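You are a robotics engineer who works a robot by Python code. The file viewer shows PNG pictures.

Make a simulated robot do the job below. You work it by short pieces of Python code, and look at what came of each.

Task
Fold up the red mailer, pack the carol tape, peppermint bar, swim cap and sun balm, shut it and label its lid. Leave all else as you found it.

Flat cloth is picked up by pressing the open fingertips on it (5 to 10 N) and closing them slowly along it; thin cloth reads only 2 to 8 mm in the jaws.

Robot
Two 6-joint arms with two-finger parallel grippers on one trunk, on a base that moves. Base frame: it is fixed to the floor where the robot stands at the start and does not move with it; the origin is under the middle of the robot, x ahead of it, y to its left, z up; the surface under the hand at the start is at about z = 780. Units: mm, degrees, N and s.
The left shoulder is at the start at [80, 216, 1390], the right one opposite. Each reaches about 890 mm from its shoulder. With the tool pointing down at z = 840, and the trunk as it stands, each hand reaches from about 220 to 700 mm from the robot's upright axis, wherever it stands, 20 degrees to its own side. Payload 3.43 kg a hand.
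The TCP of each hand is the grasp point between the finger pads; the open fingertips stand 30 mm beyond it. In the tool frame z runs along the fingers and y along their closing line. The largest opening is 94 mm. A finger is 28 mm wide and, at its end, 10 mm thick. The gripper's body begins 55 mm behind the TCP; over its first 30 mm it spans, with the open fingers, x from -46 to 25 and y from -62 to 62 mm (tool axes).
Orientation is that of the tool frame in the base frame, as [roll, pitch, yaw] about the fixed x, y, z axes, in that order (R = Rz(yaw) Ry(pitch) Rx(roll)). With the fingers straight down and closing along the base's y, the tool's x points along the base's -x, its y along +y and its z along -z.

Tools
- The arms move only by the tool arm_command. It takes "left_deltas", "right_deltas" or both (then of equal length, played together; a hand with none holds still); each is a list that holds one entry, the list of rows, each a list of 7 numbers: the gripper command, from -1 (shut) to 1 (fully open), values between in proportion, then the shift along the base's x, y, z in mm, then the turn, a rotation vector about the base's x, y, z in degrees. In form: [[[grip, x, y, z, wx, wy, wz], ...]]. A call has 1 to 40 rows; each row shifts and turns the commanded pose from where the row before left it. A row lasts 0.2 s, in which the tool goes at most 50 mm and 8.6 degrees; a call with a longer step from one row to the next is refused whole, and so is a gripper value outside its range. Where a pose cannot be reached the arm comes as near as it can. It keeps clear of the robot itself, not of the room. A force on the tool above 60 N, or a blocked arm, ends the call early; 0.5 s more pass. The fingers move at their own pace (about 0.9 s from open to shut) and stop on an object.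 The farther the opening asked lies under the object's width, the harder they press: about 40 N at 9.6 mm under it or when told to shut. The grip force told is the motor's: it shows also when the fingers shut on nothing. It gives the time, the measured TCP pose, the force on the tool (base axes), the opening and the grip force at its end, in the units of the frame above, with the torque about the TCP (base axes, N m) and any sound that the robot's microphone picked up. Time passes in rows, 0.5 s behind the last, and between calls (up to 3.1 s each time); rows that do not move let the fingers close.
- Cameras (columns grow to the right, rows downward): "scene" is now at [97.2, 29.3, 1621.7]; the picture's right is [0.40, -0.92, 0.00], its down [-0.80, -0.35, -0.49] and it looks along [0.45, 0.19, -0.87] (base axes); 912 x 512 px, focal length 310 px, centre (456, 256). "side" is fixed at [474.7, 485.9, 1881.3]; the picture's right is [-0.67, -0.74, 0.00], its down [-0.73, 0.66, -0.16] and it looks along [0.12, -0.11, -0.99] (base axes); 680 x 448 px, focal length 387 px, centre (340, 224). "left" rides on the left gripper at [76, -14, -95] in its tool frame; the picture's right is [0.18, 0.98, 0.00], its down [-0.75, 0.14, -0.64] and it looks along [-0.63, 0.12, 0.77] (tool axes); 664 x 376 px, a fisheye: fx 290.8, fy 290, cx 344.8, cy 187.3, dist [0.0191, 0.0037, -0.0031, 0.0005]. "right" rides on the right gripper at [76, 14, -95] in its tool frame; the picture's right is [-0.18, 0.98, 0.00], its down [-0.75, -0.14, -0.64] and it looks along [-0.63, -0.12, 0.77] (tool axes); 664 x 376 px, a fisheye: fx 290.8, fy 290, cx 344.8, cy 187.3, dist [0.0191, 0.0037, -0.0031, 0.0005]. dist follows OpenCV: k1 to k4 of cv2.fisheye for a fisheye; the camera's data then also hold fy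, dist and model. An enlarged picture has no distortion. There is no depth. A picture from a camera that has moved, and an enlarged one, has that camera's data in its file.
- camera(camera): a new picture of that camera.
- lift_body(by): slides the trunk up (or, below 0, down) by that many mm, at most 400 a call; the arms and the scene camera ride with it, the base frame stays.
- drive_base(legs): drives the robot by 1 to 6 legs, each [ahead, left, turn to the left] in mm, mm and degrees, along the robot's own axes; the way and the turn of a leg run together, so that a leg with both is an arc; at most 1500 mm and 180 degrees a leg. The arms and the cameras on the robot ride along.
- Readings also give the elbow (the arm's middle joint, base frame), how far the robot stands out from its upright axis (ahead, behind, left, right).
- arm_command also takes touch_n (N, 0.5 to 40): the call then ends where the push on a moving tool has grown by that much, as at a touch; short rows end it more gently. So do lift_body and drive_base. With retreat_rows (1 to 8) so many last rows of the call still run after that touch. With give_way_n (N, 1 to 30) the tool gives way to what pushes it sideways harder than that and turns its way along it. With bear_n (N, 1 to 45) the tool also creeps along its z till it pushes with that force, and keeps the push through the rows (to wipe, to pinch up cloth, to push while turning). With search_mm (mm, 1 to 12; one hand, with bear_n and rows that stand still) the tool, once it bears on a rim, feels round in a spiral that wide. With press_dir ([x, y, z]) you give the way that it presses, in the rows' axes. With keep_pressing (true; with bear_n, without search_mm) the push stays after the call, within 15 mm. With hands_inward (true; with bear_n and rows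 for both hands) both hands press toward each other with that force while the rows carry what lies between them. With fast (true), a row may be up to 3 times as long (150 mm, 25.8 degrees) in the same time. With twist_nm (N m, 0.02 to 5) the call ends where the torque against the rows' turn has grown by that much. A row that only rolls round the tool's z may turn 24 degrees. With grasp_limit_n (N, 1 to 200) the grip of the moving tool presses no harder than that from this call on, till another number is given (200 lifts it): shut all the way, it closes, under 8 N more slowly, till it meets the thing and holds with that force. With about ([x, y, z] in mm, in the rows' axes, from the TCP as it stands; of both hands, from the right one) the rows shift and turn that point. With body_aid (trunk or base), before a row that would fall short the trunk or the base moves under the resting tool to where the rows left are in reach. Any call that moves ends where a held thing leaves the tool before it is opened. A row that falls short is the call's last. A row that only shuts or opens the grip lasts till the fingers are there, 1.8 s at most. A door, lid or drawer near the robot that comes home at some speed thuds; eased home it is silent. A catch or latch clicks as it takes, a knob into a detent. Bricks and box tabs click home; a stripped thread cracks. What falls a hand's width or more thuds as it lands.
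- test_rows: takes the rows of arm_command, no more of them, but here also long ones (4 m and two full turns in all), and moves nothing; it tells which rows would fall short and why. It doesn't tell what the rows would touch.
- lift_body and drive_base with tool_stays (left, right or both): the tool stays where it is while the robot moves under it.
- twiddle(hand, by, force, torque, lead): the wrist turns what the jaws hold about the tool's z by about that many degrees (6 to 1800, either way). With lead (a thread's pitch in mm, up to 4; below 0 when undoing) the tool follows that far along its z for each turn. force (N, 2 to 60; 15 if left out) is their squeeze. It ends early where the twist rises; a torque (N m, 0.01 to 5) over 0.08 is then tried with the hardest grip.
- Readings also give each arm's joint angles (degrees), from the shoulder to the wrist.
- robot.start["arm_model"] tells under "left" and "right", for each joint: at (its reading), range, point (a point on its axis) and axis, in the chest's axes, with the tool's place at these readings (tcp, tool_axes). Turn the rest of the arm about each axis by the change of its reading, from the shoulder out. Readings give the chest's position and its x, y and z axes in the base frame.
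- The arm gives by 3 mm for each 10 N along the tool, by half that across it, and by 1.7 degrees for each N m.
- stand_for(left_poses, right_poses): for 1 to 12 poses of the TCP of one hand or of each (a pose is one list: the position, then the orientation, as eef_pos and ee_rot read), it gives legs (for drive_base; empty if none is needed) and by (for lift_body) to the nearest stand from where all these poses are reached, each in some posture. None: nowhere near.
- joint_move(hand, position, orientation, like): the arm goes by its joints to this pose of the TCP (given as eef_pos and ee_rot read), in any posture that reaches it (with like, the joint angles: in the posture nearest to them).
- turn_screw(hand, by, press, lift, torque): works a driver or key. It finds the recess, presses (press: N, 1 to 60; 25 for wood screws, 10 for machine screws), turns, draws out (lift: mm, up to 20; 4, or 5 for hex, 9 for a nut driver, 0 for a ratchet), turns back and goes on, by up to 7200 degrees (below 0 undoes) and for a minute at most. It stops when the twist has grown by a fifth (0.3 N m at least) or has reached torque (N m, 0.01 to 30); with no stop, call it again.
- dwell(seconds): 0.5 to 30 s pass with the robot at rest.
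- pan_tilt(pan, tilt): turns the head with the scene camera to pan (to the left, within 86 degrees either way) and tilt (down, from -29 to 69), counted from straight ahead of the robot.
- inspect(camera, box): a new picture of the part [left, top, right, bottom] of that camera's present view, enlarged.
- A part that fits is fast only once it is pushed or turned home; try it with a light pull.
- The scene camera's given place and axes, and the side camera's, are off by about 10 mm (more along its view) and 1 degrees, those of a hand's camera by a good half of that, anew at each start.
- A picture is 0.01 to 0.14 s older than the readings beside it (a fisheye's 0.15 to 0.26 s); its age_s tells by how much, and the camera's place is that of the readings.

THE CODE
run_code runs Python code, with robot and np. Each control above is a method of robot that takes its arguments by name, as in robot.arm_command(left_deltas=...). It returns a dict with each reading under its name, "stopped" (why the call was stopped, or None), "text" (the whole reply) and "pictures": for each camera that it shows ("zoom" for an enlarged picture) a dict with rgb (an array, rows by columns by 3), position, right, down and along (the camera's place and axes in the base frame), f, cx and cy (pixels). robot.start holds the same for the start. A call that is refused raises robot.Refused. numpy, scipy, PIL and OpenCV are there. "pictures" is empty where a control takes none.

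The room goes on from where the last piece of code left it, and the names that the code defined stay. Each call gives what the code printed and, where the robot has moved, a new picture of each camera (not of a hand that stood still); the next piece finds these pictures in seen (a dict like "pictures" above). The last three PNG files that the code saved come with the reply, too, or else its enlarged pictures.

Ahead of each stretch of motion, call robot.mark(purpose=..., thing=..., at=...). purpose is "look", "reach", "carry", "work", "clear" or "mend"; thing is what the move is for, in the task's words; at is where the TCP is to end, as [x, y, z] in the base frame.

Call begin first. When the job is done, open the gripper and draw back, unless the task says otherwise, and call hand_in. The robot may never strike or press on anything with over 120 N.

Request:
begin()

```text
The code runs in /workdir/runs/start0.
t: 0.0
left_eef_pos: [316.0, 395.1, 922.9]
left_ee_rot: [-180.0, 0.1, -179.9]
left_ft_force: [0.0, 0.0, -0.2]
left_wrist_torque: [0.02, -0.01, -0.03]
left_grip_width: 94.1
left_grip_force: 0.0
left_joint angles: [37.1, -6.9, 0.0, 122.3, 0.1, -115.2, -37.1]
left_elbow: [73.3, 210.0, 1026.3]
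right_eef_pos: [529.9, 43.0, 972.0]
right_ee_rot: [179.9, -0.1, -180.0]
right_ft_force: [-0.2, -0.2, 0.8]
right_wrist_torque: [0.03, -0.01, -0.02]
right_grip_width: 94.1
right_grip_force: 0.0
right_joint angles: [-29.8, 29.4, 0.0, 82.7, 0.0, -112.1, 29.8]
right_elbow: [260.5, -109.6, 1094.2]
trunk travel left (down, up): [-722.0, 118.0]
robot x, y, heading: [-1.6, -0.7, -0.2]
stands out: [582.0, 332.0, 456.0, 311.0]
chest position: [0.6, -0.3, 1389.9]
chest axes: [[1.0, 0.0, -0.0002], [0.0, 1.0, -0.0001], [0.0002, 0.0001, 1.0]]
head pan, tilt: [23.6, 60.9]
at 0 s; pictures: scene, right, left, side
```

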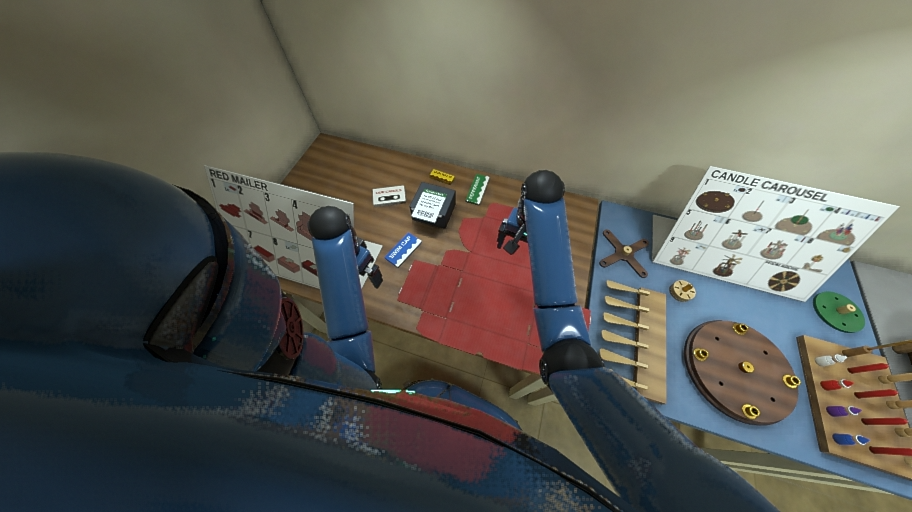

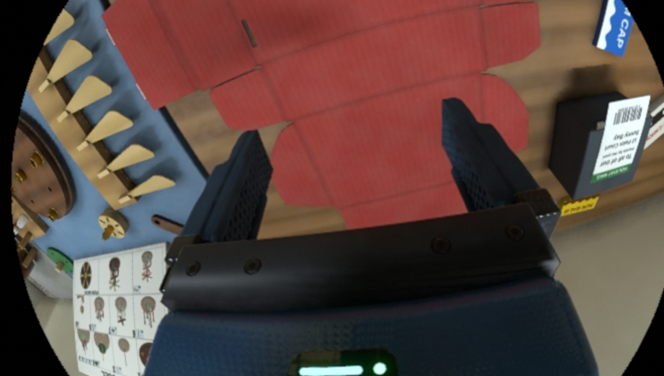

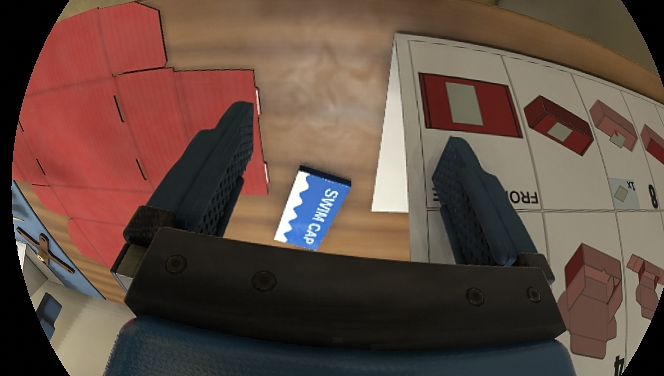

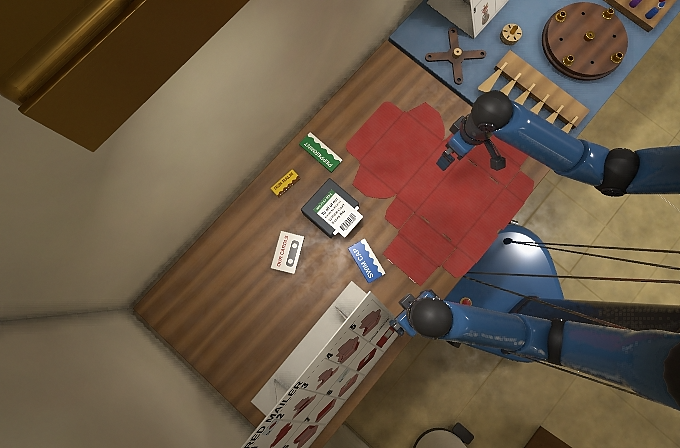

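```python
from PIL import Image
import os
print(robot.start.keys())
def save(p,name):
    Image.fromarray(p['rgb']).save(name)
r=robot.inspect(camera='scene',box=[195,155,375,300]); save(r['pictures']['zoom'],'a.png'); print(r['text'])
r=robot.inspect(camera='side',box=[235,275,415,448]); save(r['pictures']['zoom'],'b.png')
r=robot.inspect(camera='left',box=[380,20,664,376]); save(r['pictures']['zoom'],'c.png')
print(robot.start['arm_model'])
```

```text
dict_keys(['stopped', 'text', 't', 'left_eef_pos', 'left_ee_rot', 'left_ft_force', 'left_wrist_torque', 'left_grip_width', 'left_grip_force', 'left_joint angles', 'left_elbow', 'right_eef_pos', 'right_ee_rot', 'right_ft_force', 'right_wrist_torque', 'right_grip_width', 'right_grip_force', 'right_joint angles', 'right_elbow', 'trunk travel left (down, up)', 'robot x, y, heading', 'stands out', 'chest position', 'chest axes', 'head pan, tilt', 'pictures', 'arm_model'])
3.53 times; it has an f, cx and cy of its own
{'left': {'at': [37.13, -6.95, 0.0, 122.27, 0.05, -115.17, -37.06], 'range': [[-107.0, 107.0], [-66.0, 124.0], [0.0, 0.0], [2.0, 147.0], [-164.0, 164.0], [-115.0, 115.0], [-172.0, 172.0]], 'point': [[79.7, 215.5, 102.1], [79.7, 215.5, 0.2], [69.3, 207.6, -107.7], [74.1, 211.3, -364.0], [160.0, 276.3, -354.0], [315.6, 394.1, -261.5], [315.8, 394.2, -331.5]], 'axis': [[-0.0002, -0.0001, 1.0], [0.6037, -0.7972, 0.0], [0.0, 0.0, 0.0], [0.6037, -0.7972, 0.0], [-0.7205, -0.5456, -0.428], [0.6034, -0.7975, 0.0009], [-0.003, -0.0011, 1.0]], 'slides': [False, False, False, False, False, False, False], 'tcp': [316.2, 394.3, -466.5], 'tool_axes': [[-1.0, -0.0009, -0.003], [-0.0009, 1.0, 0.0011], [0.003, 0.0011, -1.0]]}, 'right': {'at': [-29.83, 29.38, 0.0, 82.71, 0.0, -112.09, 29.83], 'range': [[-107.0, 107.0], [-66.0, 124.0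], [0.0, 0.0], [2.0, 147.0], [-164.0, 164.0], [-115.0, 115.0], [-172.0, 172.0]], 'point': [[79.7, -215.8, 102.1], [79.7, -215.7, 0.2], [126.0, -189.2, -94.5], [262.0, -111.2, -297.4], [355.8, -57.5, -293.5], [529.3, 42.0, -212.2], [529.3, 42.0, -282.2]], 'axis': [[0.0002, 0.0001, -1.0], [0.4974, -0.8675, 0.0], [0.0, 0.0, 0.0], [0.4974, -0.8675, 0.0], [0.8037, 0.4609, 0.3763], [0.4974, -0.8675, 0.0001], [0.0002, 0.0, -1.0]], 'slides': [False, False, False, False, False, False, False], 'tcp': [529.4, 42.0, -417.2], 'tool_axes': [[-1.0, -0.0001, -0.0002], [-0.0001, 1.0, 0.0], [0.0002, 0.0, -1.0]]}}
at 0 s; pictures: a.png, b.png, c.png
```

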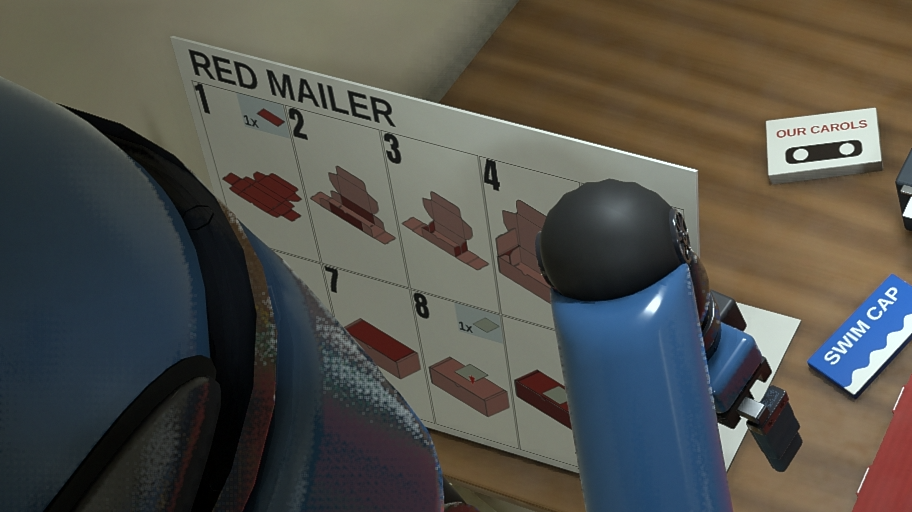

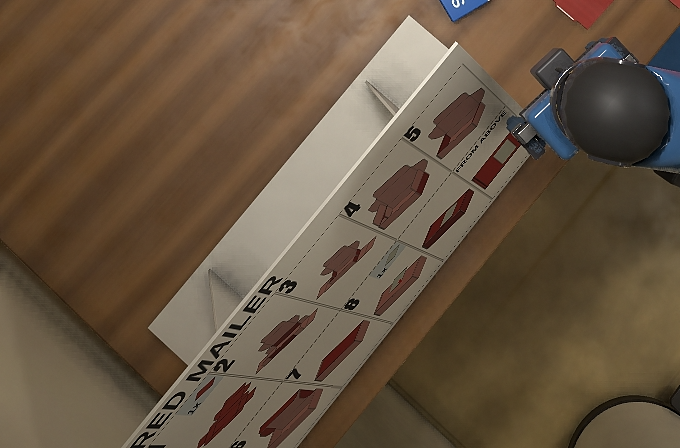

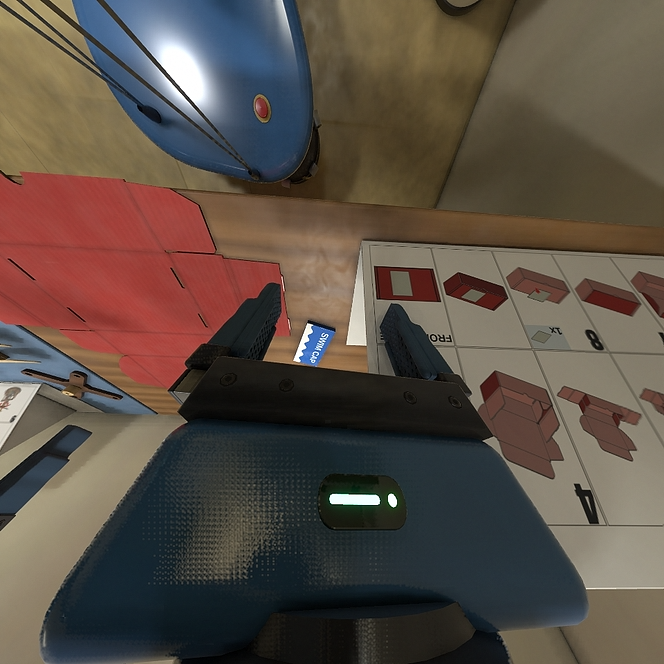

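```python
r=robot.inspect(camera='scene',box=[205,170,305,245]); save(r['pictures']['zoom'],'a.png'); print(r['text'])
r=robot.inspect(camera='side',box=[330,90,545,295]); save(r['pictures']['zoom'],'b.png'); Zside=r['pictures']['zoom']
r=robot.inspect(camera='scene',box=[380,185,610,385]); save(r['pictures']['zoom'],'c.png'); Zscene=r['pictures']['zoom']
for Z in (Zside,Zscene): print({k:v for k,v in Z.items() if k!='rgb'},Z['rgb'].shape)
```

```text
6.83 times; it has an f, cx and cy of its own
{'position': array([ 474.7,  485.9, 1881.3]), 'right': array([-0.6684, -0.7438,  0.    ]), 'down': array([-0.7341,  0.6597, -0.1605]), 'along': array([ 0.1194, -0.1073, -0.987 ]), 'f': 846.1, 'cx': 126.9, 'cy': 292.8, 'age_s': 0.079} (448, 680, 3)
{'position': array([  97.2,   29.3, 1621.7]), 'right': array([ 0.4   , -0.9165,  0.    ]), 'down': array([-0.801 , -0.3496, -0.4861]), 'along': array([ 0.4455,  0.1944, -0.8739]), 'f': 792.3, 'cx': 356.2, 'cy': 181.8, 'age_s': 0.025} (512, 912, 3)
at 0 s; pictures: a.png, b.png, c.png
```

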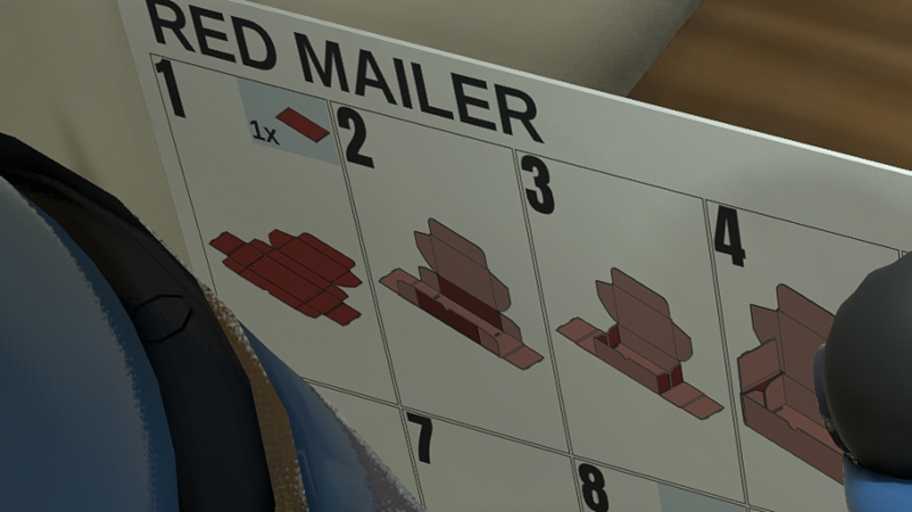

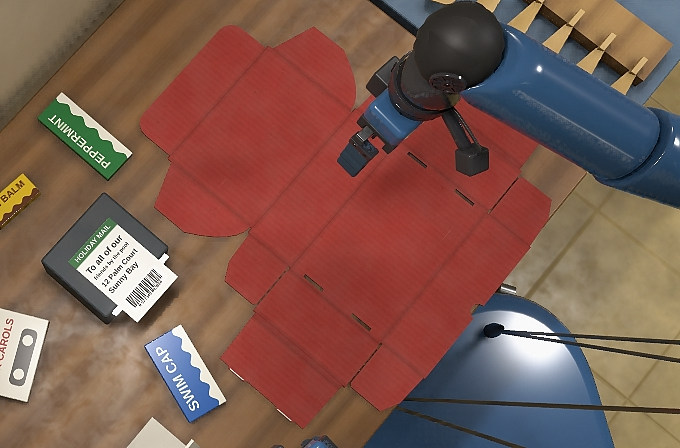

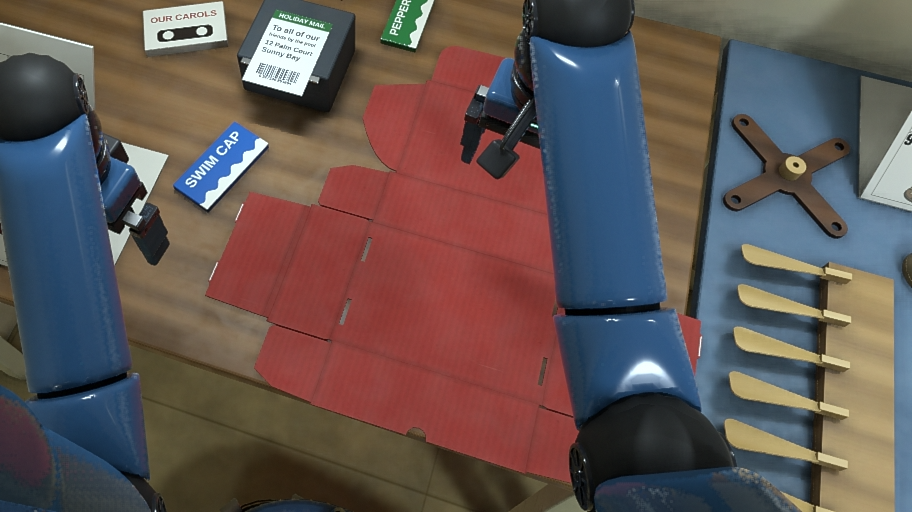

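```python
import cv2
def proj(p,P):
    P=np.asarray(P,float); d=P-np.array(p['position'])
    x=d@np.array(p['right']); y=d@np.array(p['down']); z=d@np.array(p['along'])
    if p.get('dist') is not None and p.get('model','')!='' and 'fish' in str(p.get('model','')):
        r=np.hypot(x,y); th=np.arctan2(r,z); k=p['dist']
        td=th*(1+k[0]*th**2+k[1]*th**4+k[2]*th**6+k[3]*th**8)
        s=td/np.maximum(r,1e-9)
        return np.stack([p['cx']+p['f']*x*s,p['cy']+p.get('fy',p['f'])*y*s],-1)
    return np.stack([p['cx']+p['f']*x/z,p['cy']+p['f']*y/z],-1)
def ray(p,u,v):
    a=(u-p['cx'])/p['f']; b=(v-p['cy'])/p.get('fy',p['f'])
    if p.get('dist') is not None and 'fish' in str(p.get('model','')):
        td=np.hypot(a,b); th=td; k=p['dist']
        for i in range(20): th=td/(1+k[0]*th**2+k[1]*th**4+k[2]*th**6+k[3]*th**8)
        d=np.array([np.sin(th)*a/max(td,1e-9),np.sin(th)*b/max(td,1e-9),np.cos(th)])
    else: d=np.array([a,b,1.])
    D=d[0]*np.array(p['right'])+d[1]*np.array(p['down'])+d[2]*np.array(p['along'])
    return D/np.linalg.norm(D)
def onz(p,u,v,z):
    D=ray(p,u,v); o=np.array(p['position']); return o+D*(z-o[2])/D[2]
def tri(obs):
    A=np.zeros((3,3));b=np.zeros(3)
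    for p,u,v in obs:
        D=ray(p,u,v);M=np.eye(3)-np.outer(D,D);A+=M;b+=M@np.array(p['position'])
    X=np.linalg.solve(A,b)
    return X,[np.linalg.norm(np.cross(ray(p,u,v),X-np.array(p['position']))) for p,u,v in obs]
def rect(p,x0,x1,y0,y1,z,s=2.0,grid=50):
    # top view: up = +x, left = +y
    W=int((y1-y0)*s);H=int((x1-x0)*s)
    uu,vv=np.meshgrid(np.arange(W),np.arange(H))
    P=np.stack([x1-vv/s,y1-uu/s,np.full(uu.shape,z,float)],-1)
    q=proj(p,P).astype(np.float32)
    im=cv2.remap(p['rgb'],q[...,0],q[...,1],cv2.INTER_CUBIC).copy()
    if grid:
        for x in range(int(np.ceil(x0/grid))*grid,int(x1)+1,grid):
            v=int(round((x1-x)*s)); cv2.line(im,(0,v),(12,v),(255,255,0),1); cv2.putText(im,str(x),(14,v+4),cv2.FONT_HERSHEY_SIMPLEX,0.4,(255,255,0),1)
            for y in range(int(np.ceil(y0/grid))*grid,int(y1)+1,grid):
                u=int(round((y1-y)*s)); cv2.drawMarker(im,(u,v),(0,255,255),cv2.MARKER_CROSS,5,1)
        for y in range(int(np.ceil(y0/grid))*grid,int(y1)+1,grid):
            u=int(round((y1-y)*s)); cv2.line(im,(u,0),(u,12),(255,255,0),1); cv2.putText(im,str(y),(u-12,24),cv2.FONT_HERSHEY_SIMPLEX,0.4,(255,255,0),1)
    return im
def sv(im,n): Image.fromarray(im).save(n)
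S0=robot.start['pictures']
print({k:v for k,v in S0['right'].items() if k!='rgb'})
sv(rect(Zside,220,780,-220,420,780,1.8),'a.png')
sv(rect(Zscene,220,780,-220,420,780,1.8),'b.png')
sv(rect(S0['right'],220,780,-220,420,780,1.8),'c.png')
```

```text
{'position': array([ 454. ,   56.4, 1068.1]), 'right': array([ 1.838e-01,  9.829e-01, -2.000e-04]), 'down': array([ 0.7536, -0.1408,  0.642 ]), 'along': array([ 0.631 , -0.1182, -0.7667]), 'f': 290.8, 'cx': 344.8, 'cy': 187.3, 'fy': 290.0, 'dist': array([ 0.0191,  0.0037, -0.0031,  0.0005]), 'model': 'fisheye', 'age_s': 0.235}
at 0 s; pictures: a.png, b.png, c.png
```

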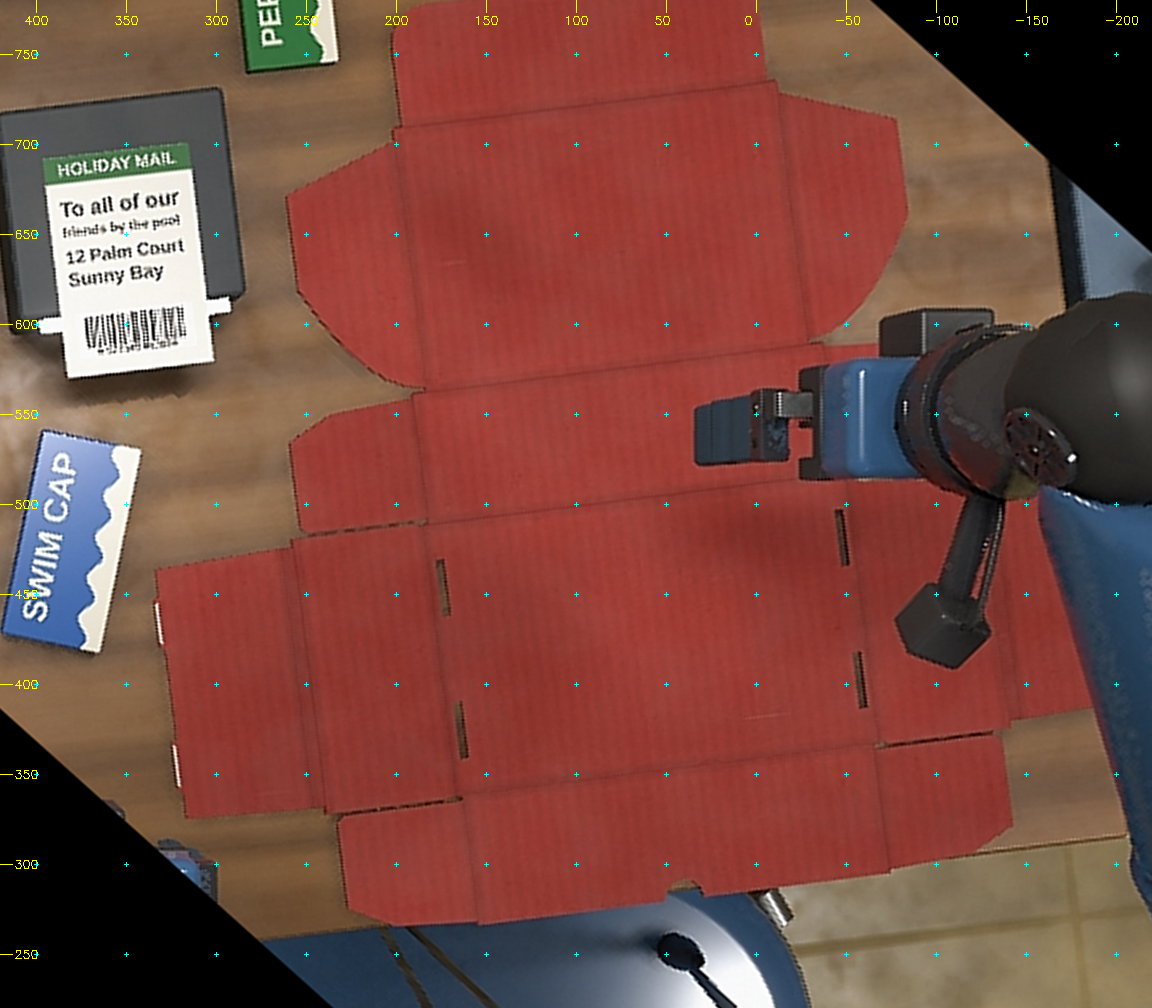

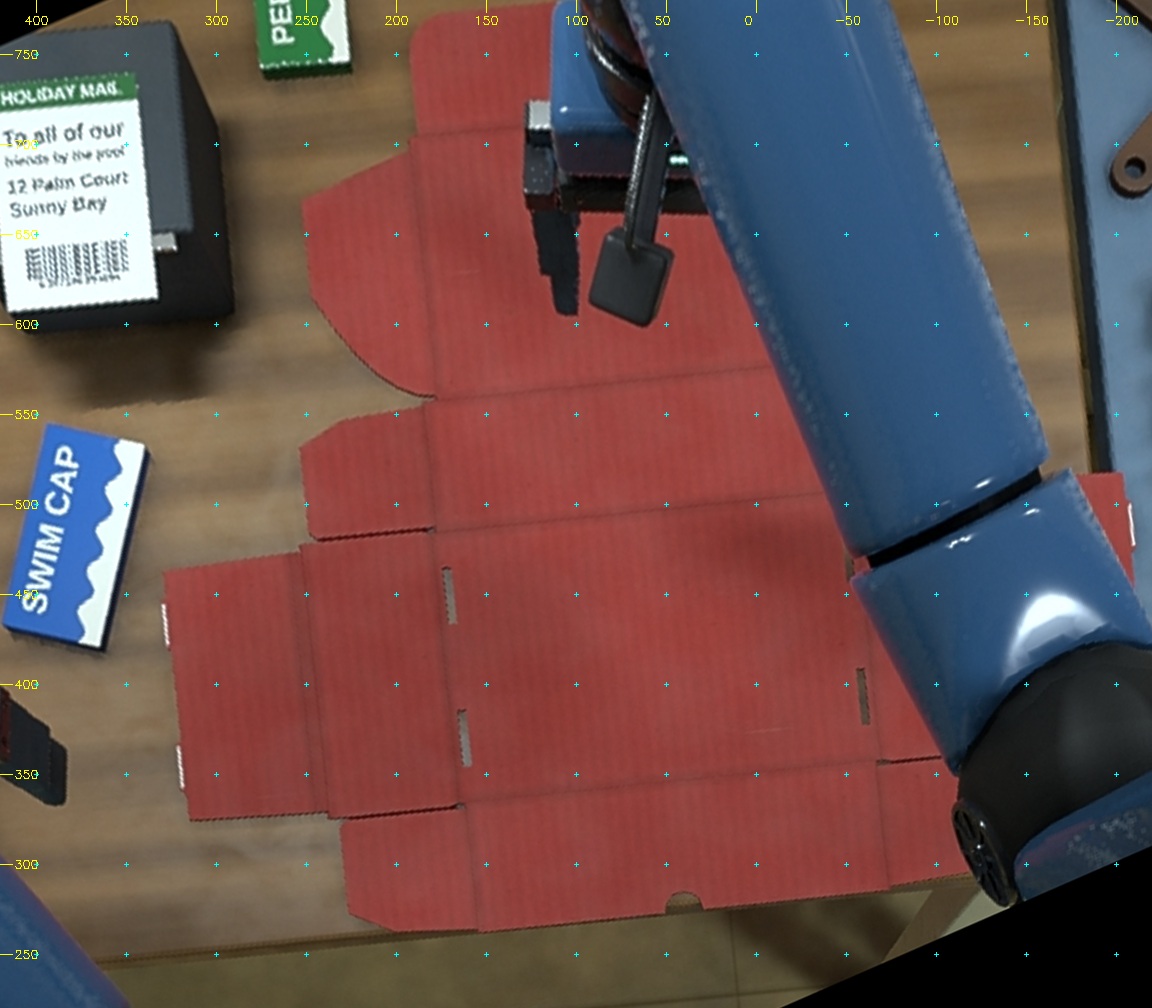

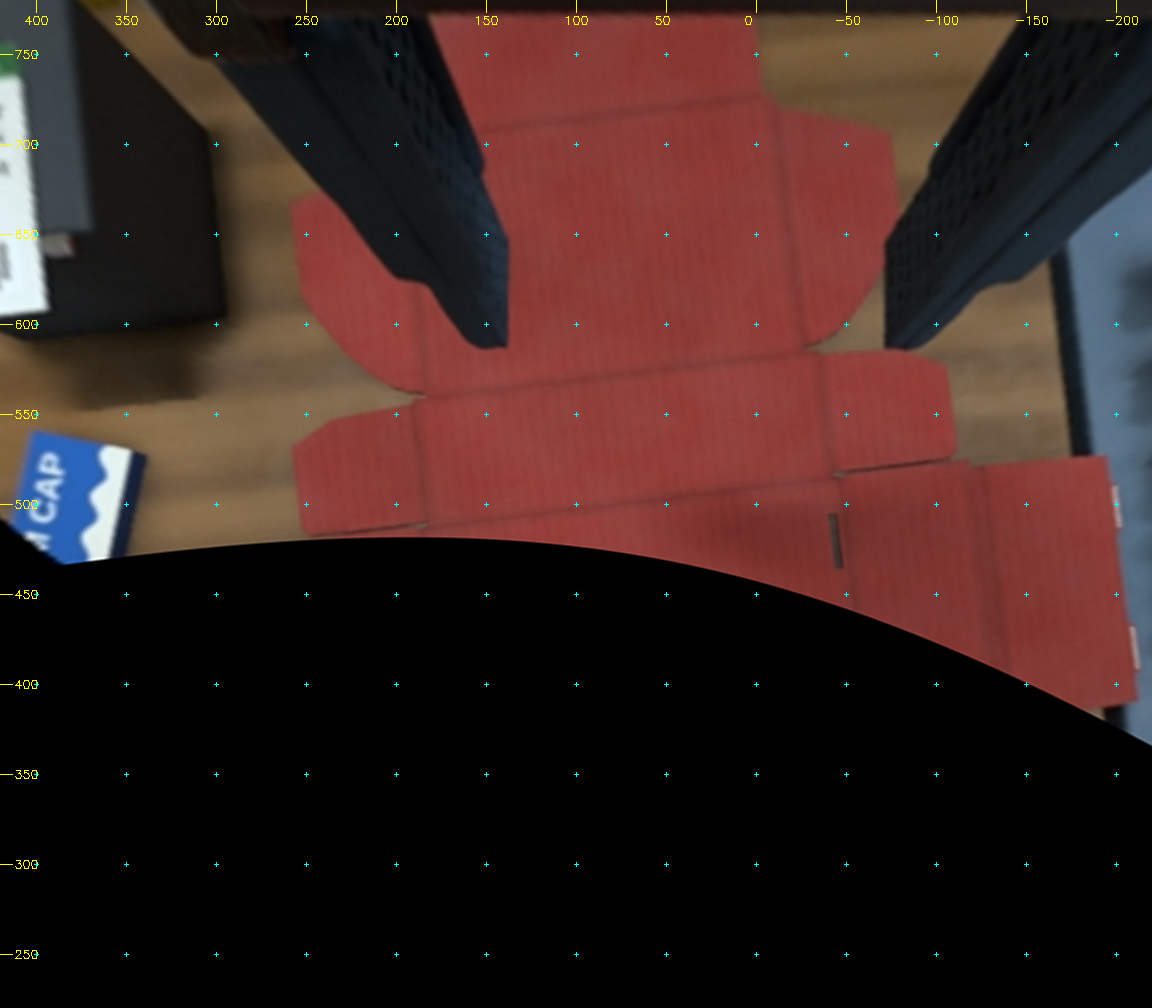

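```python
def zoom(cam,box,name=None,rot=0):
    p=robot.inspect(camera=cam,box=box)['pictures']['zoom']
    if name:
        im=Image.fromarray(p['rgb'])
        if rot: im=im.rotate(rot,expand=True)
        im.save(name)
    return p
z=zoom('left',[530,220,664,376],'a.png',180)
z=zoom('left',[400,50,664,215],'b.png',180)
z=zoom('side',[300,295,395,385],'c.png')
```

```text
at 0 s; pictures: a.png, b.png, c.png
```

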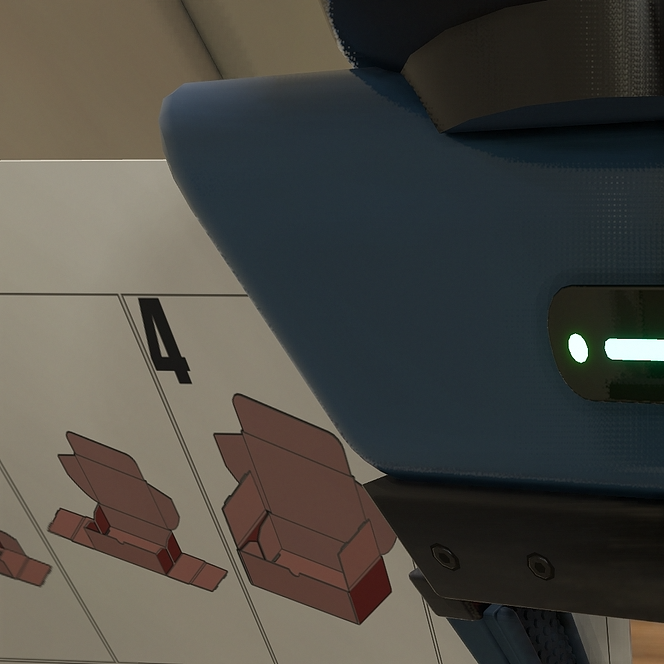

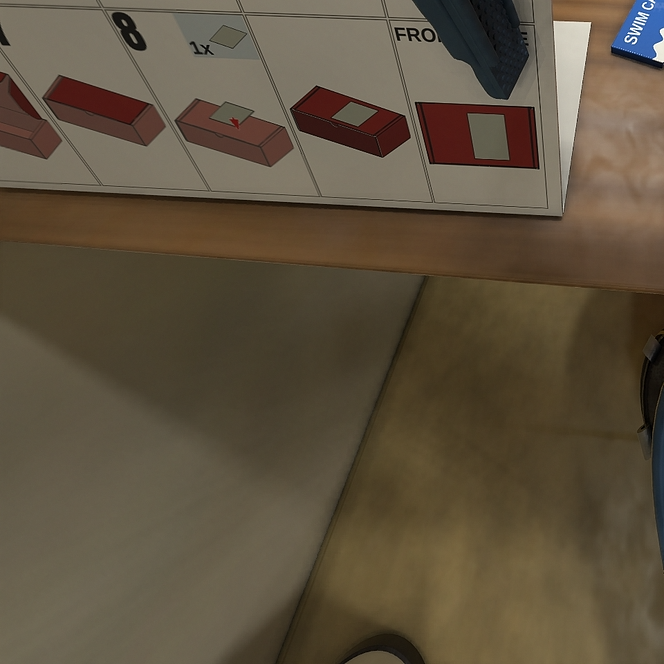

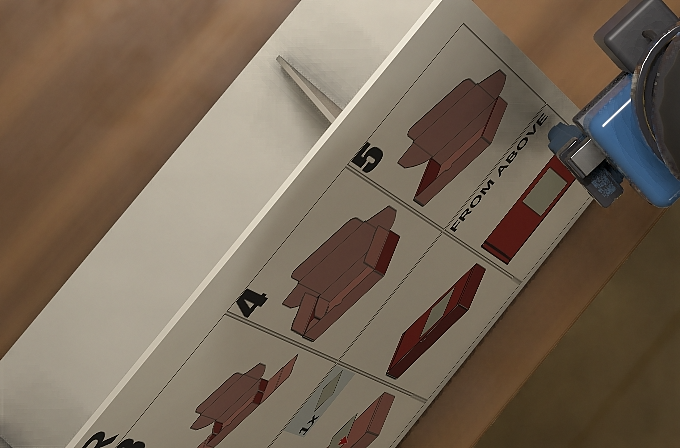

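```python
z=zoom('left',[590,100,664,190],'a.png',180)
z=zoom('left',[440,60,560,150],'b.png',180)
z=zoom('left',[90,0,300,210],'c.png',180); ZL=z
```

```text
at 0 s; pictures: a.png, b.png, c.png
```

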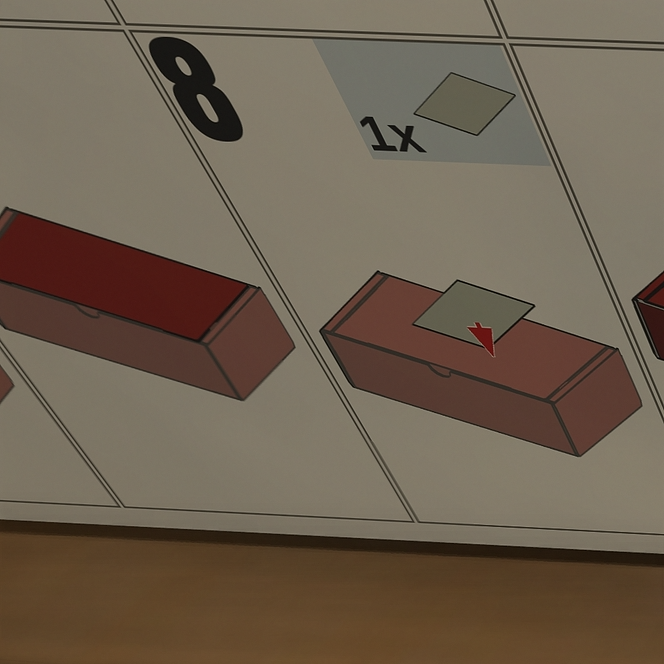

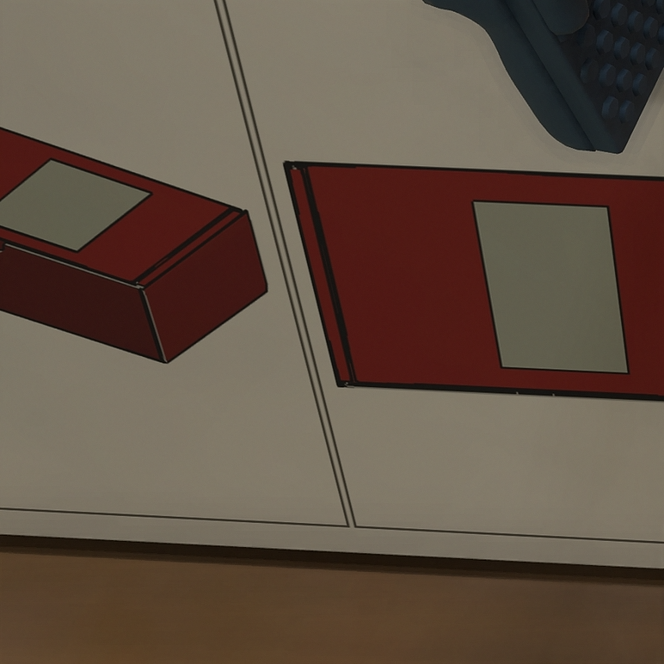

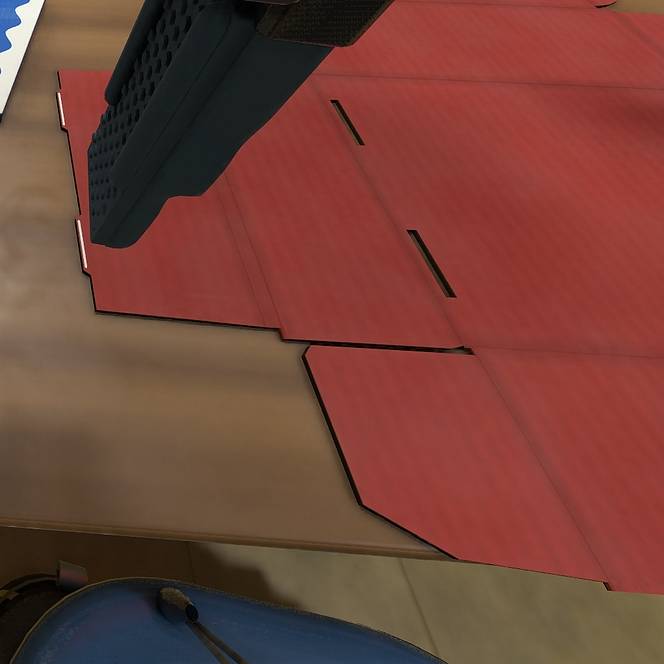

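```python
z=zoom('side',[245,370,345,448])
# rectify card plane roughly with a shear
im=z['rgb']
Image.fromarray(im).rotate(-50,expand=True).resize((900,1500)).save('a.png')
z=zoom('side',[325,295,395,355])
Image.fromarray(z['rgb']).rotate(-50,expand=True).resize((800,1400)).save('b.png')
Zgoods=zoom('side',[255,120,395,295],'c.png')
```

```text
at 0 s; pictures: a.png, b.png, c.png
```

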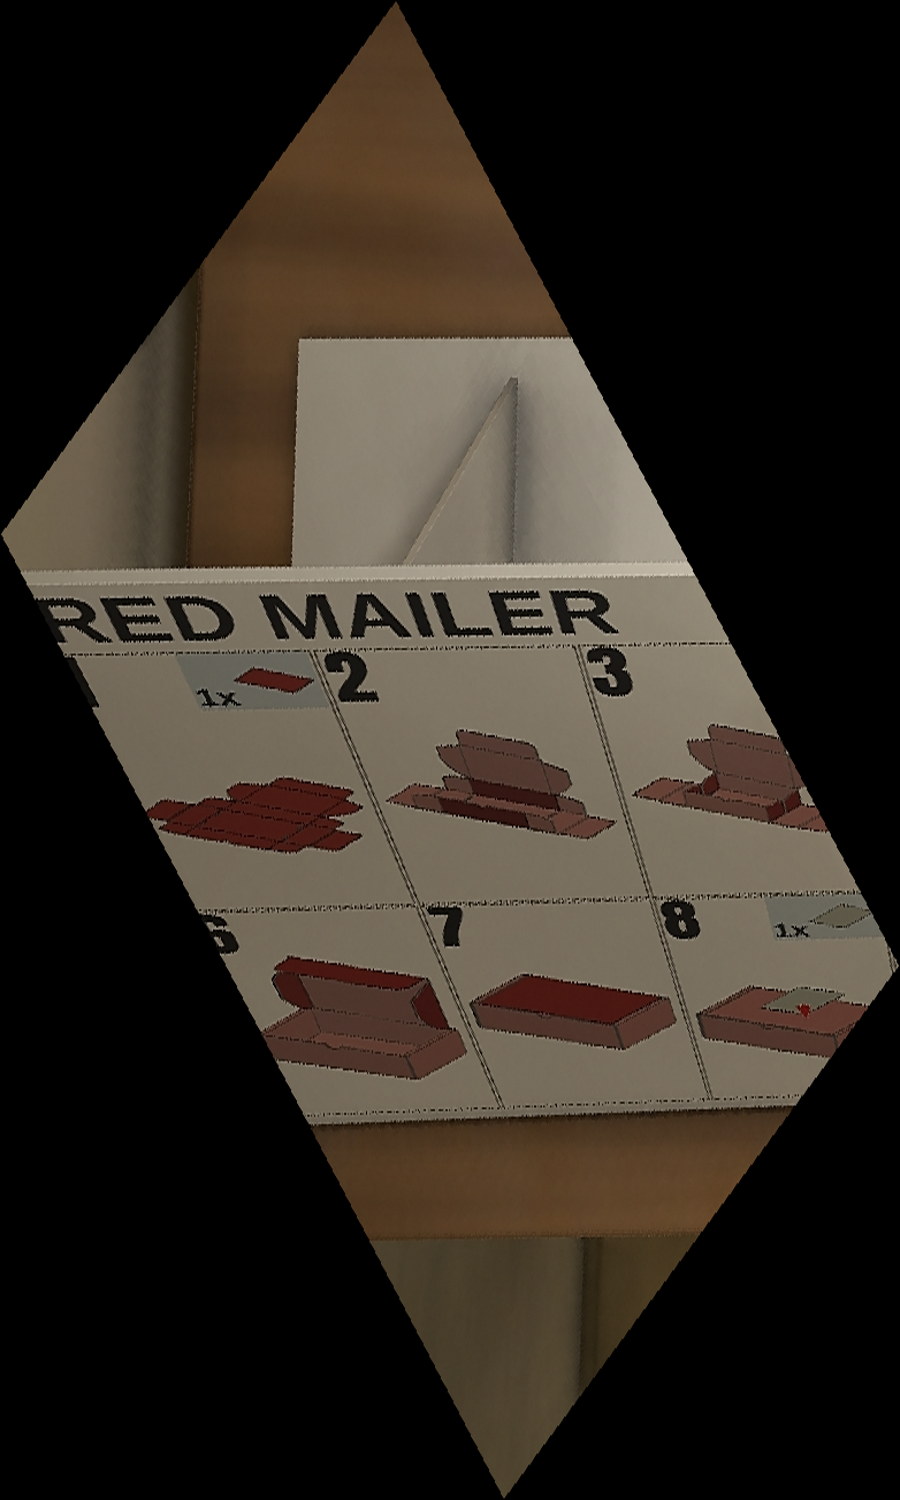

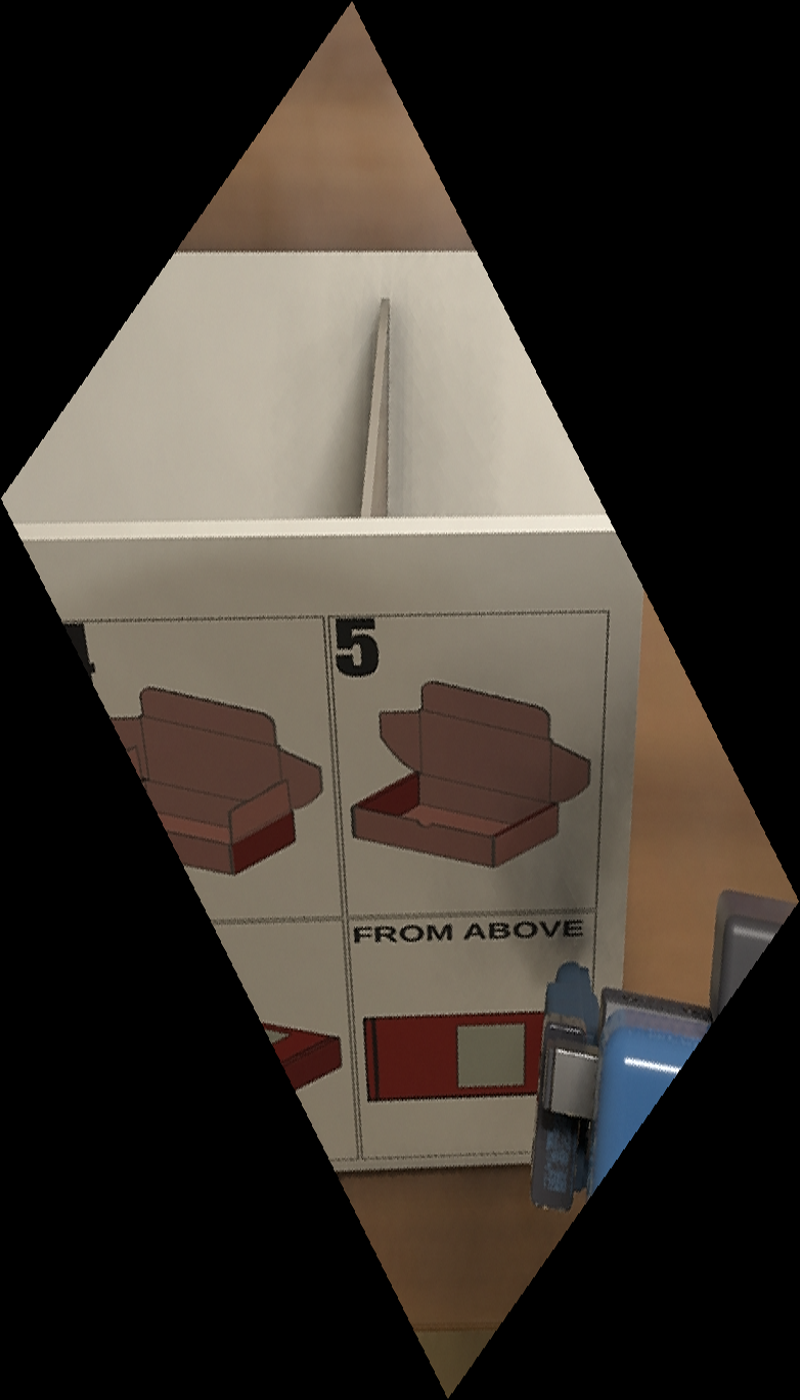

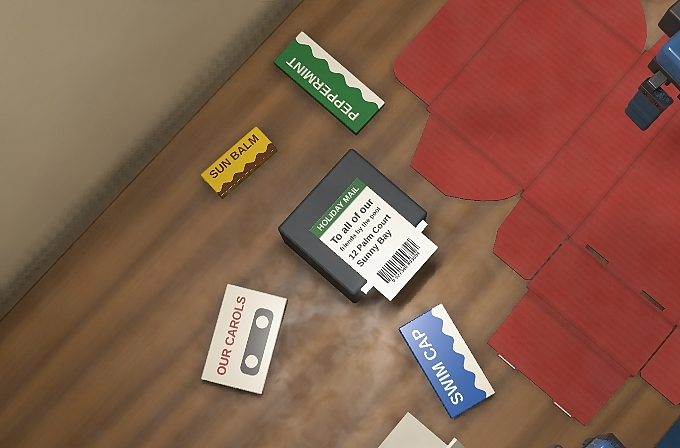

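```python
z1=zoom('left',[205,85,275,155],'a.png',180)
z2=zoom('scene',[350,240,400,295],'b.png')
z3=zoom('right',[80,0,230,130],'c.png',180)
for z in (z1,z2,z3,ZL): print({k:v for k,v in z.items() if k!='rgb'},z['rgb'].shape)
```

```text
{'position': array([ 241.6,  379. , 1017.7]), 'right': array([-0.1853,  0.9826,  0.0021]), 'down': array([0.7525, 0.1406, 0.6435]), 'along': array([ 0.632 ,  0.1208, -0.7655]), 'f': 2234.9, 'cx': 1212.0, 'cy': 904.0, 'age_s': 0.234} (664, 664, 3)
{'position': array([  97.2,   29.3, 1621.7]), 'right': array([ 0.4   , -0.9165,  0.    ]), 'down': array([-0.801 , -0.3496, -0.4861]), 'along': array([ 0.4455,  0.1944, -0.8739]), 'f': 2881.0, 'cx': 1210.0, 'cy': 148.9, 'age_s': 0.025} (512, 912, 3)
{'position': array([ 454. ,   56.4, 1068.1]), 'right': array([ 1.838e-01,  9.829e-01, -2.000e-04]), 'down': array([ 0.7536, -0.1408,  0.642 ]), 'along': array([ 0.631 , -0.1182, -0.7667]), 'f': 580.1, 'cx': 908.0, 'cy': 714.9, 'age_s': 0.235} (664, 664, 3)
{'position': array([ 241.6,  379. , 1017.7]), 'right': array([-0.1853,  0.9826,  0.0021]), 'down': array([0.7525, 0.1406, 0.6435]), 'along': array([ 0.632 ,  0.1208, -0.7655]), 'f': 512.5, 'cx': 743.5, 'cy': 579.1, 'age_s': 0.234} (664, 664, 3)
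at 0 s; pictures: a.png, b.png, c.png
```

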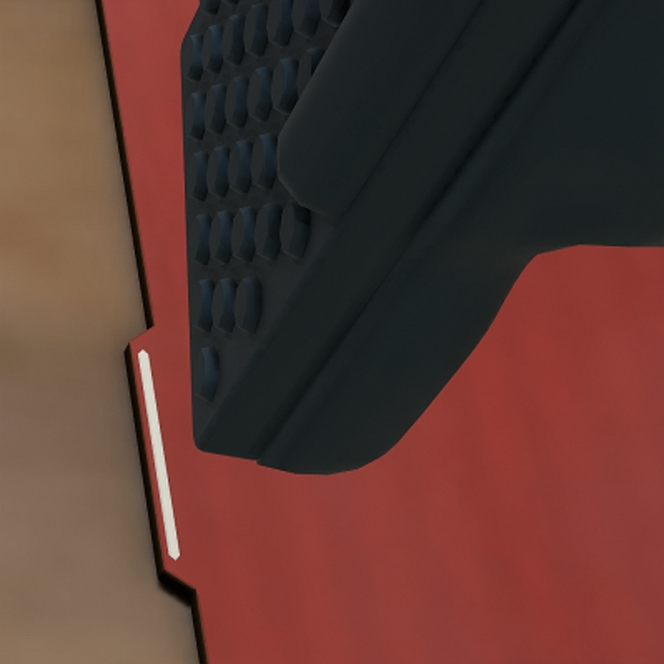

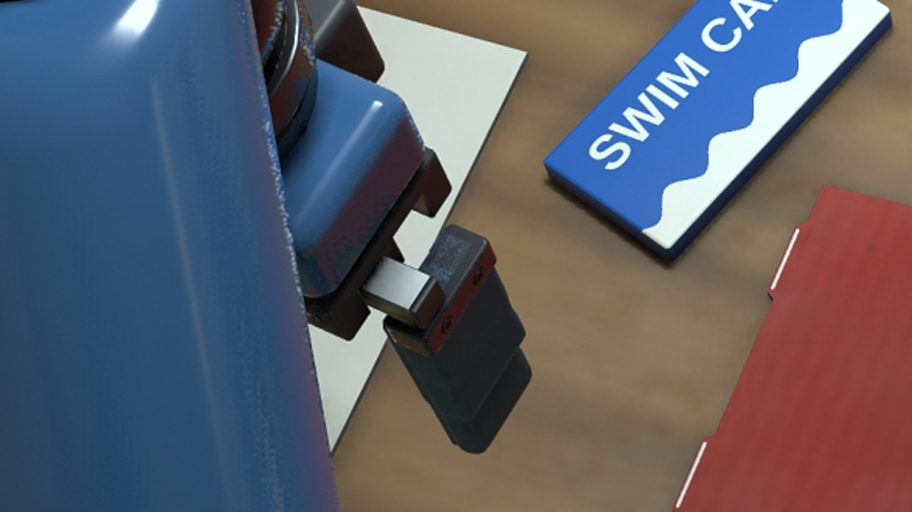

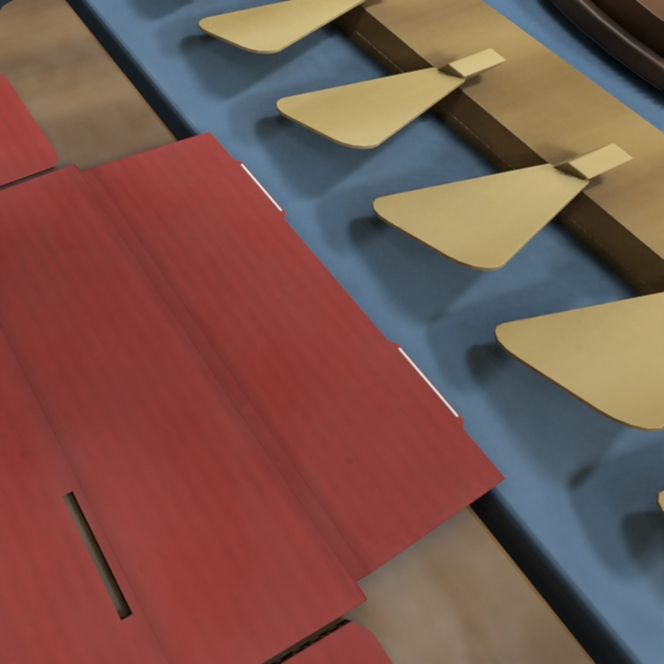

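```python
from scipy.spatial.transform import Rotation as Rot, Slerp
from scipy.optimize import least_squares
AM=robot.start['arm_model']
def fk(h,q,chest=(0.6,-0.3,1389.9),CR=np.eye(3),full=False):
    m=AM[h]; R=np.eye(3); t=np.zeros(3); pts=[]
    for i in range(7):
        p=np.array(m['point'][i]); a=np.array(m['axis'][i]); pts.append(R@p+t)
        if np.linalg.norm(a)<.5: continue
        Ri=Rot.from_rotvec(a/np.linalg.norm(a)*np.radians(q[i]-m['at'][i])).as_matrix()
        t=R@(p-Ri@p)+t; R=R@Ri
    P=CR@(R@np.array(m['tcp'])+t)+chest; RR=CR@R@np.array(m['tool_axes']).T
    if full: return P,RR,[CR@x+chest for x in pts]
    return P,RR
IDX=[0,1,3,4,5,6]
def ik(h,P,R,q0,chest=(0.6,-0.3,1389.9),CR=np.eye(3)):
    rg=np.array(AM[h]['range'])[IDX]
    def f(x):
        q=np.zeros(7);q[IDX]=x;p,r=fk(h,q,chest,CR)
        return np.r_[p-P,200*Rot.from_matrix(r@R.T).as_rotvec()]
    x0=np.clip(np.array(q0,float)[IDX],rg[:,0]+.01,rg[:,1]-.01)
    s=least_squares(f,x0,bounds=(rg[:,0],rg[:,1]),xtol=1e-6,ftol=1e-6,max_nfev=60)
    q=np.zeros(7);q[IDX]=s.x
    return q,np.linalg.norm(s.fun)
print(fk('left',AM['left']['at']))
Zs=zoom('side',[375,150,545,290]); Zs2=zoom('side',[335,90,460,205])
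Zc=zoom('scene',[390,235,550,380]); Zr=zoom('right',[100,0,560,200])
ZL2=zoom('left',[20,0,280,260])
sv(rect(Zs,250,600,-130,350,782,2.6),'a.png')
sv(rect(Zc,250,600,-130,350,782,2.6),'b.png')
sv(rect(ZL2,250,600,-130,350,782,2.6),'c.png')
```

```text
(array([316.8, 394. , 923.4]), array([[-1.0e+00, -9.0e-04,  3.0e-03],
       [-9.0e-04,  1.0e+00,  1.1e-03],
       [-3.0e-03,  1.1e-03, -1.0e+00]]))
at 0 s; pictures: a.png, b.png, c.png
```

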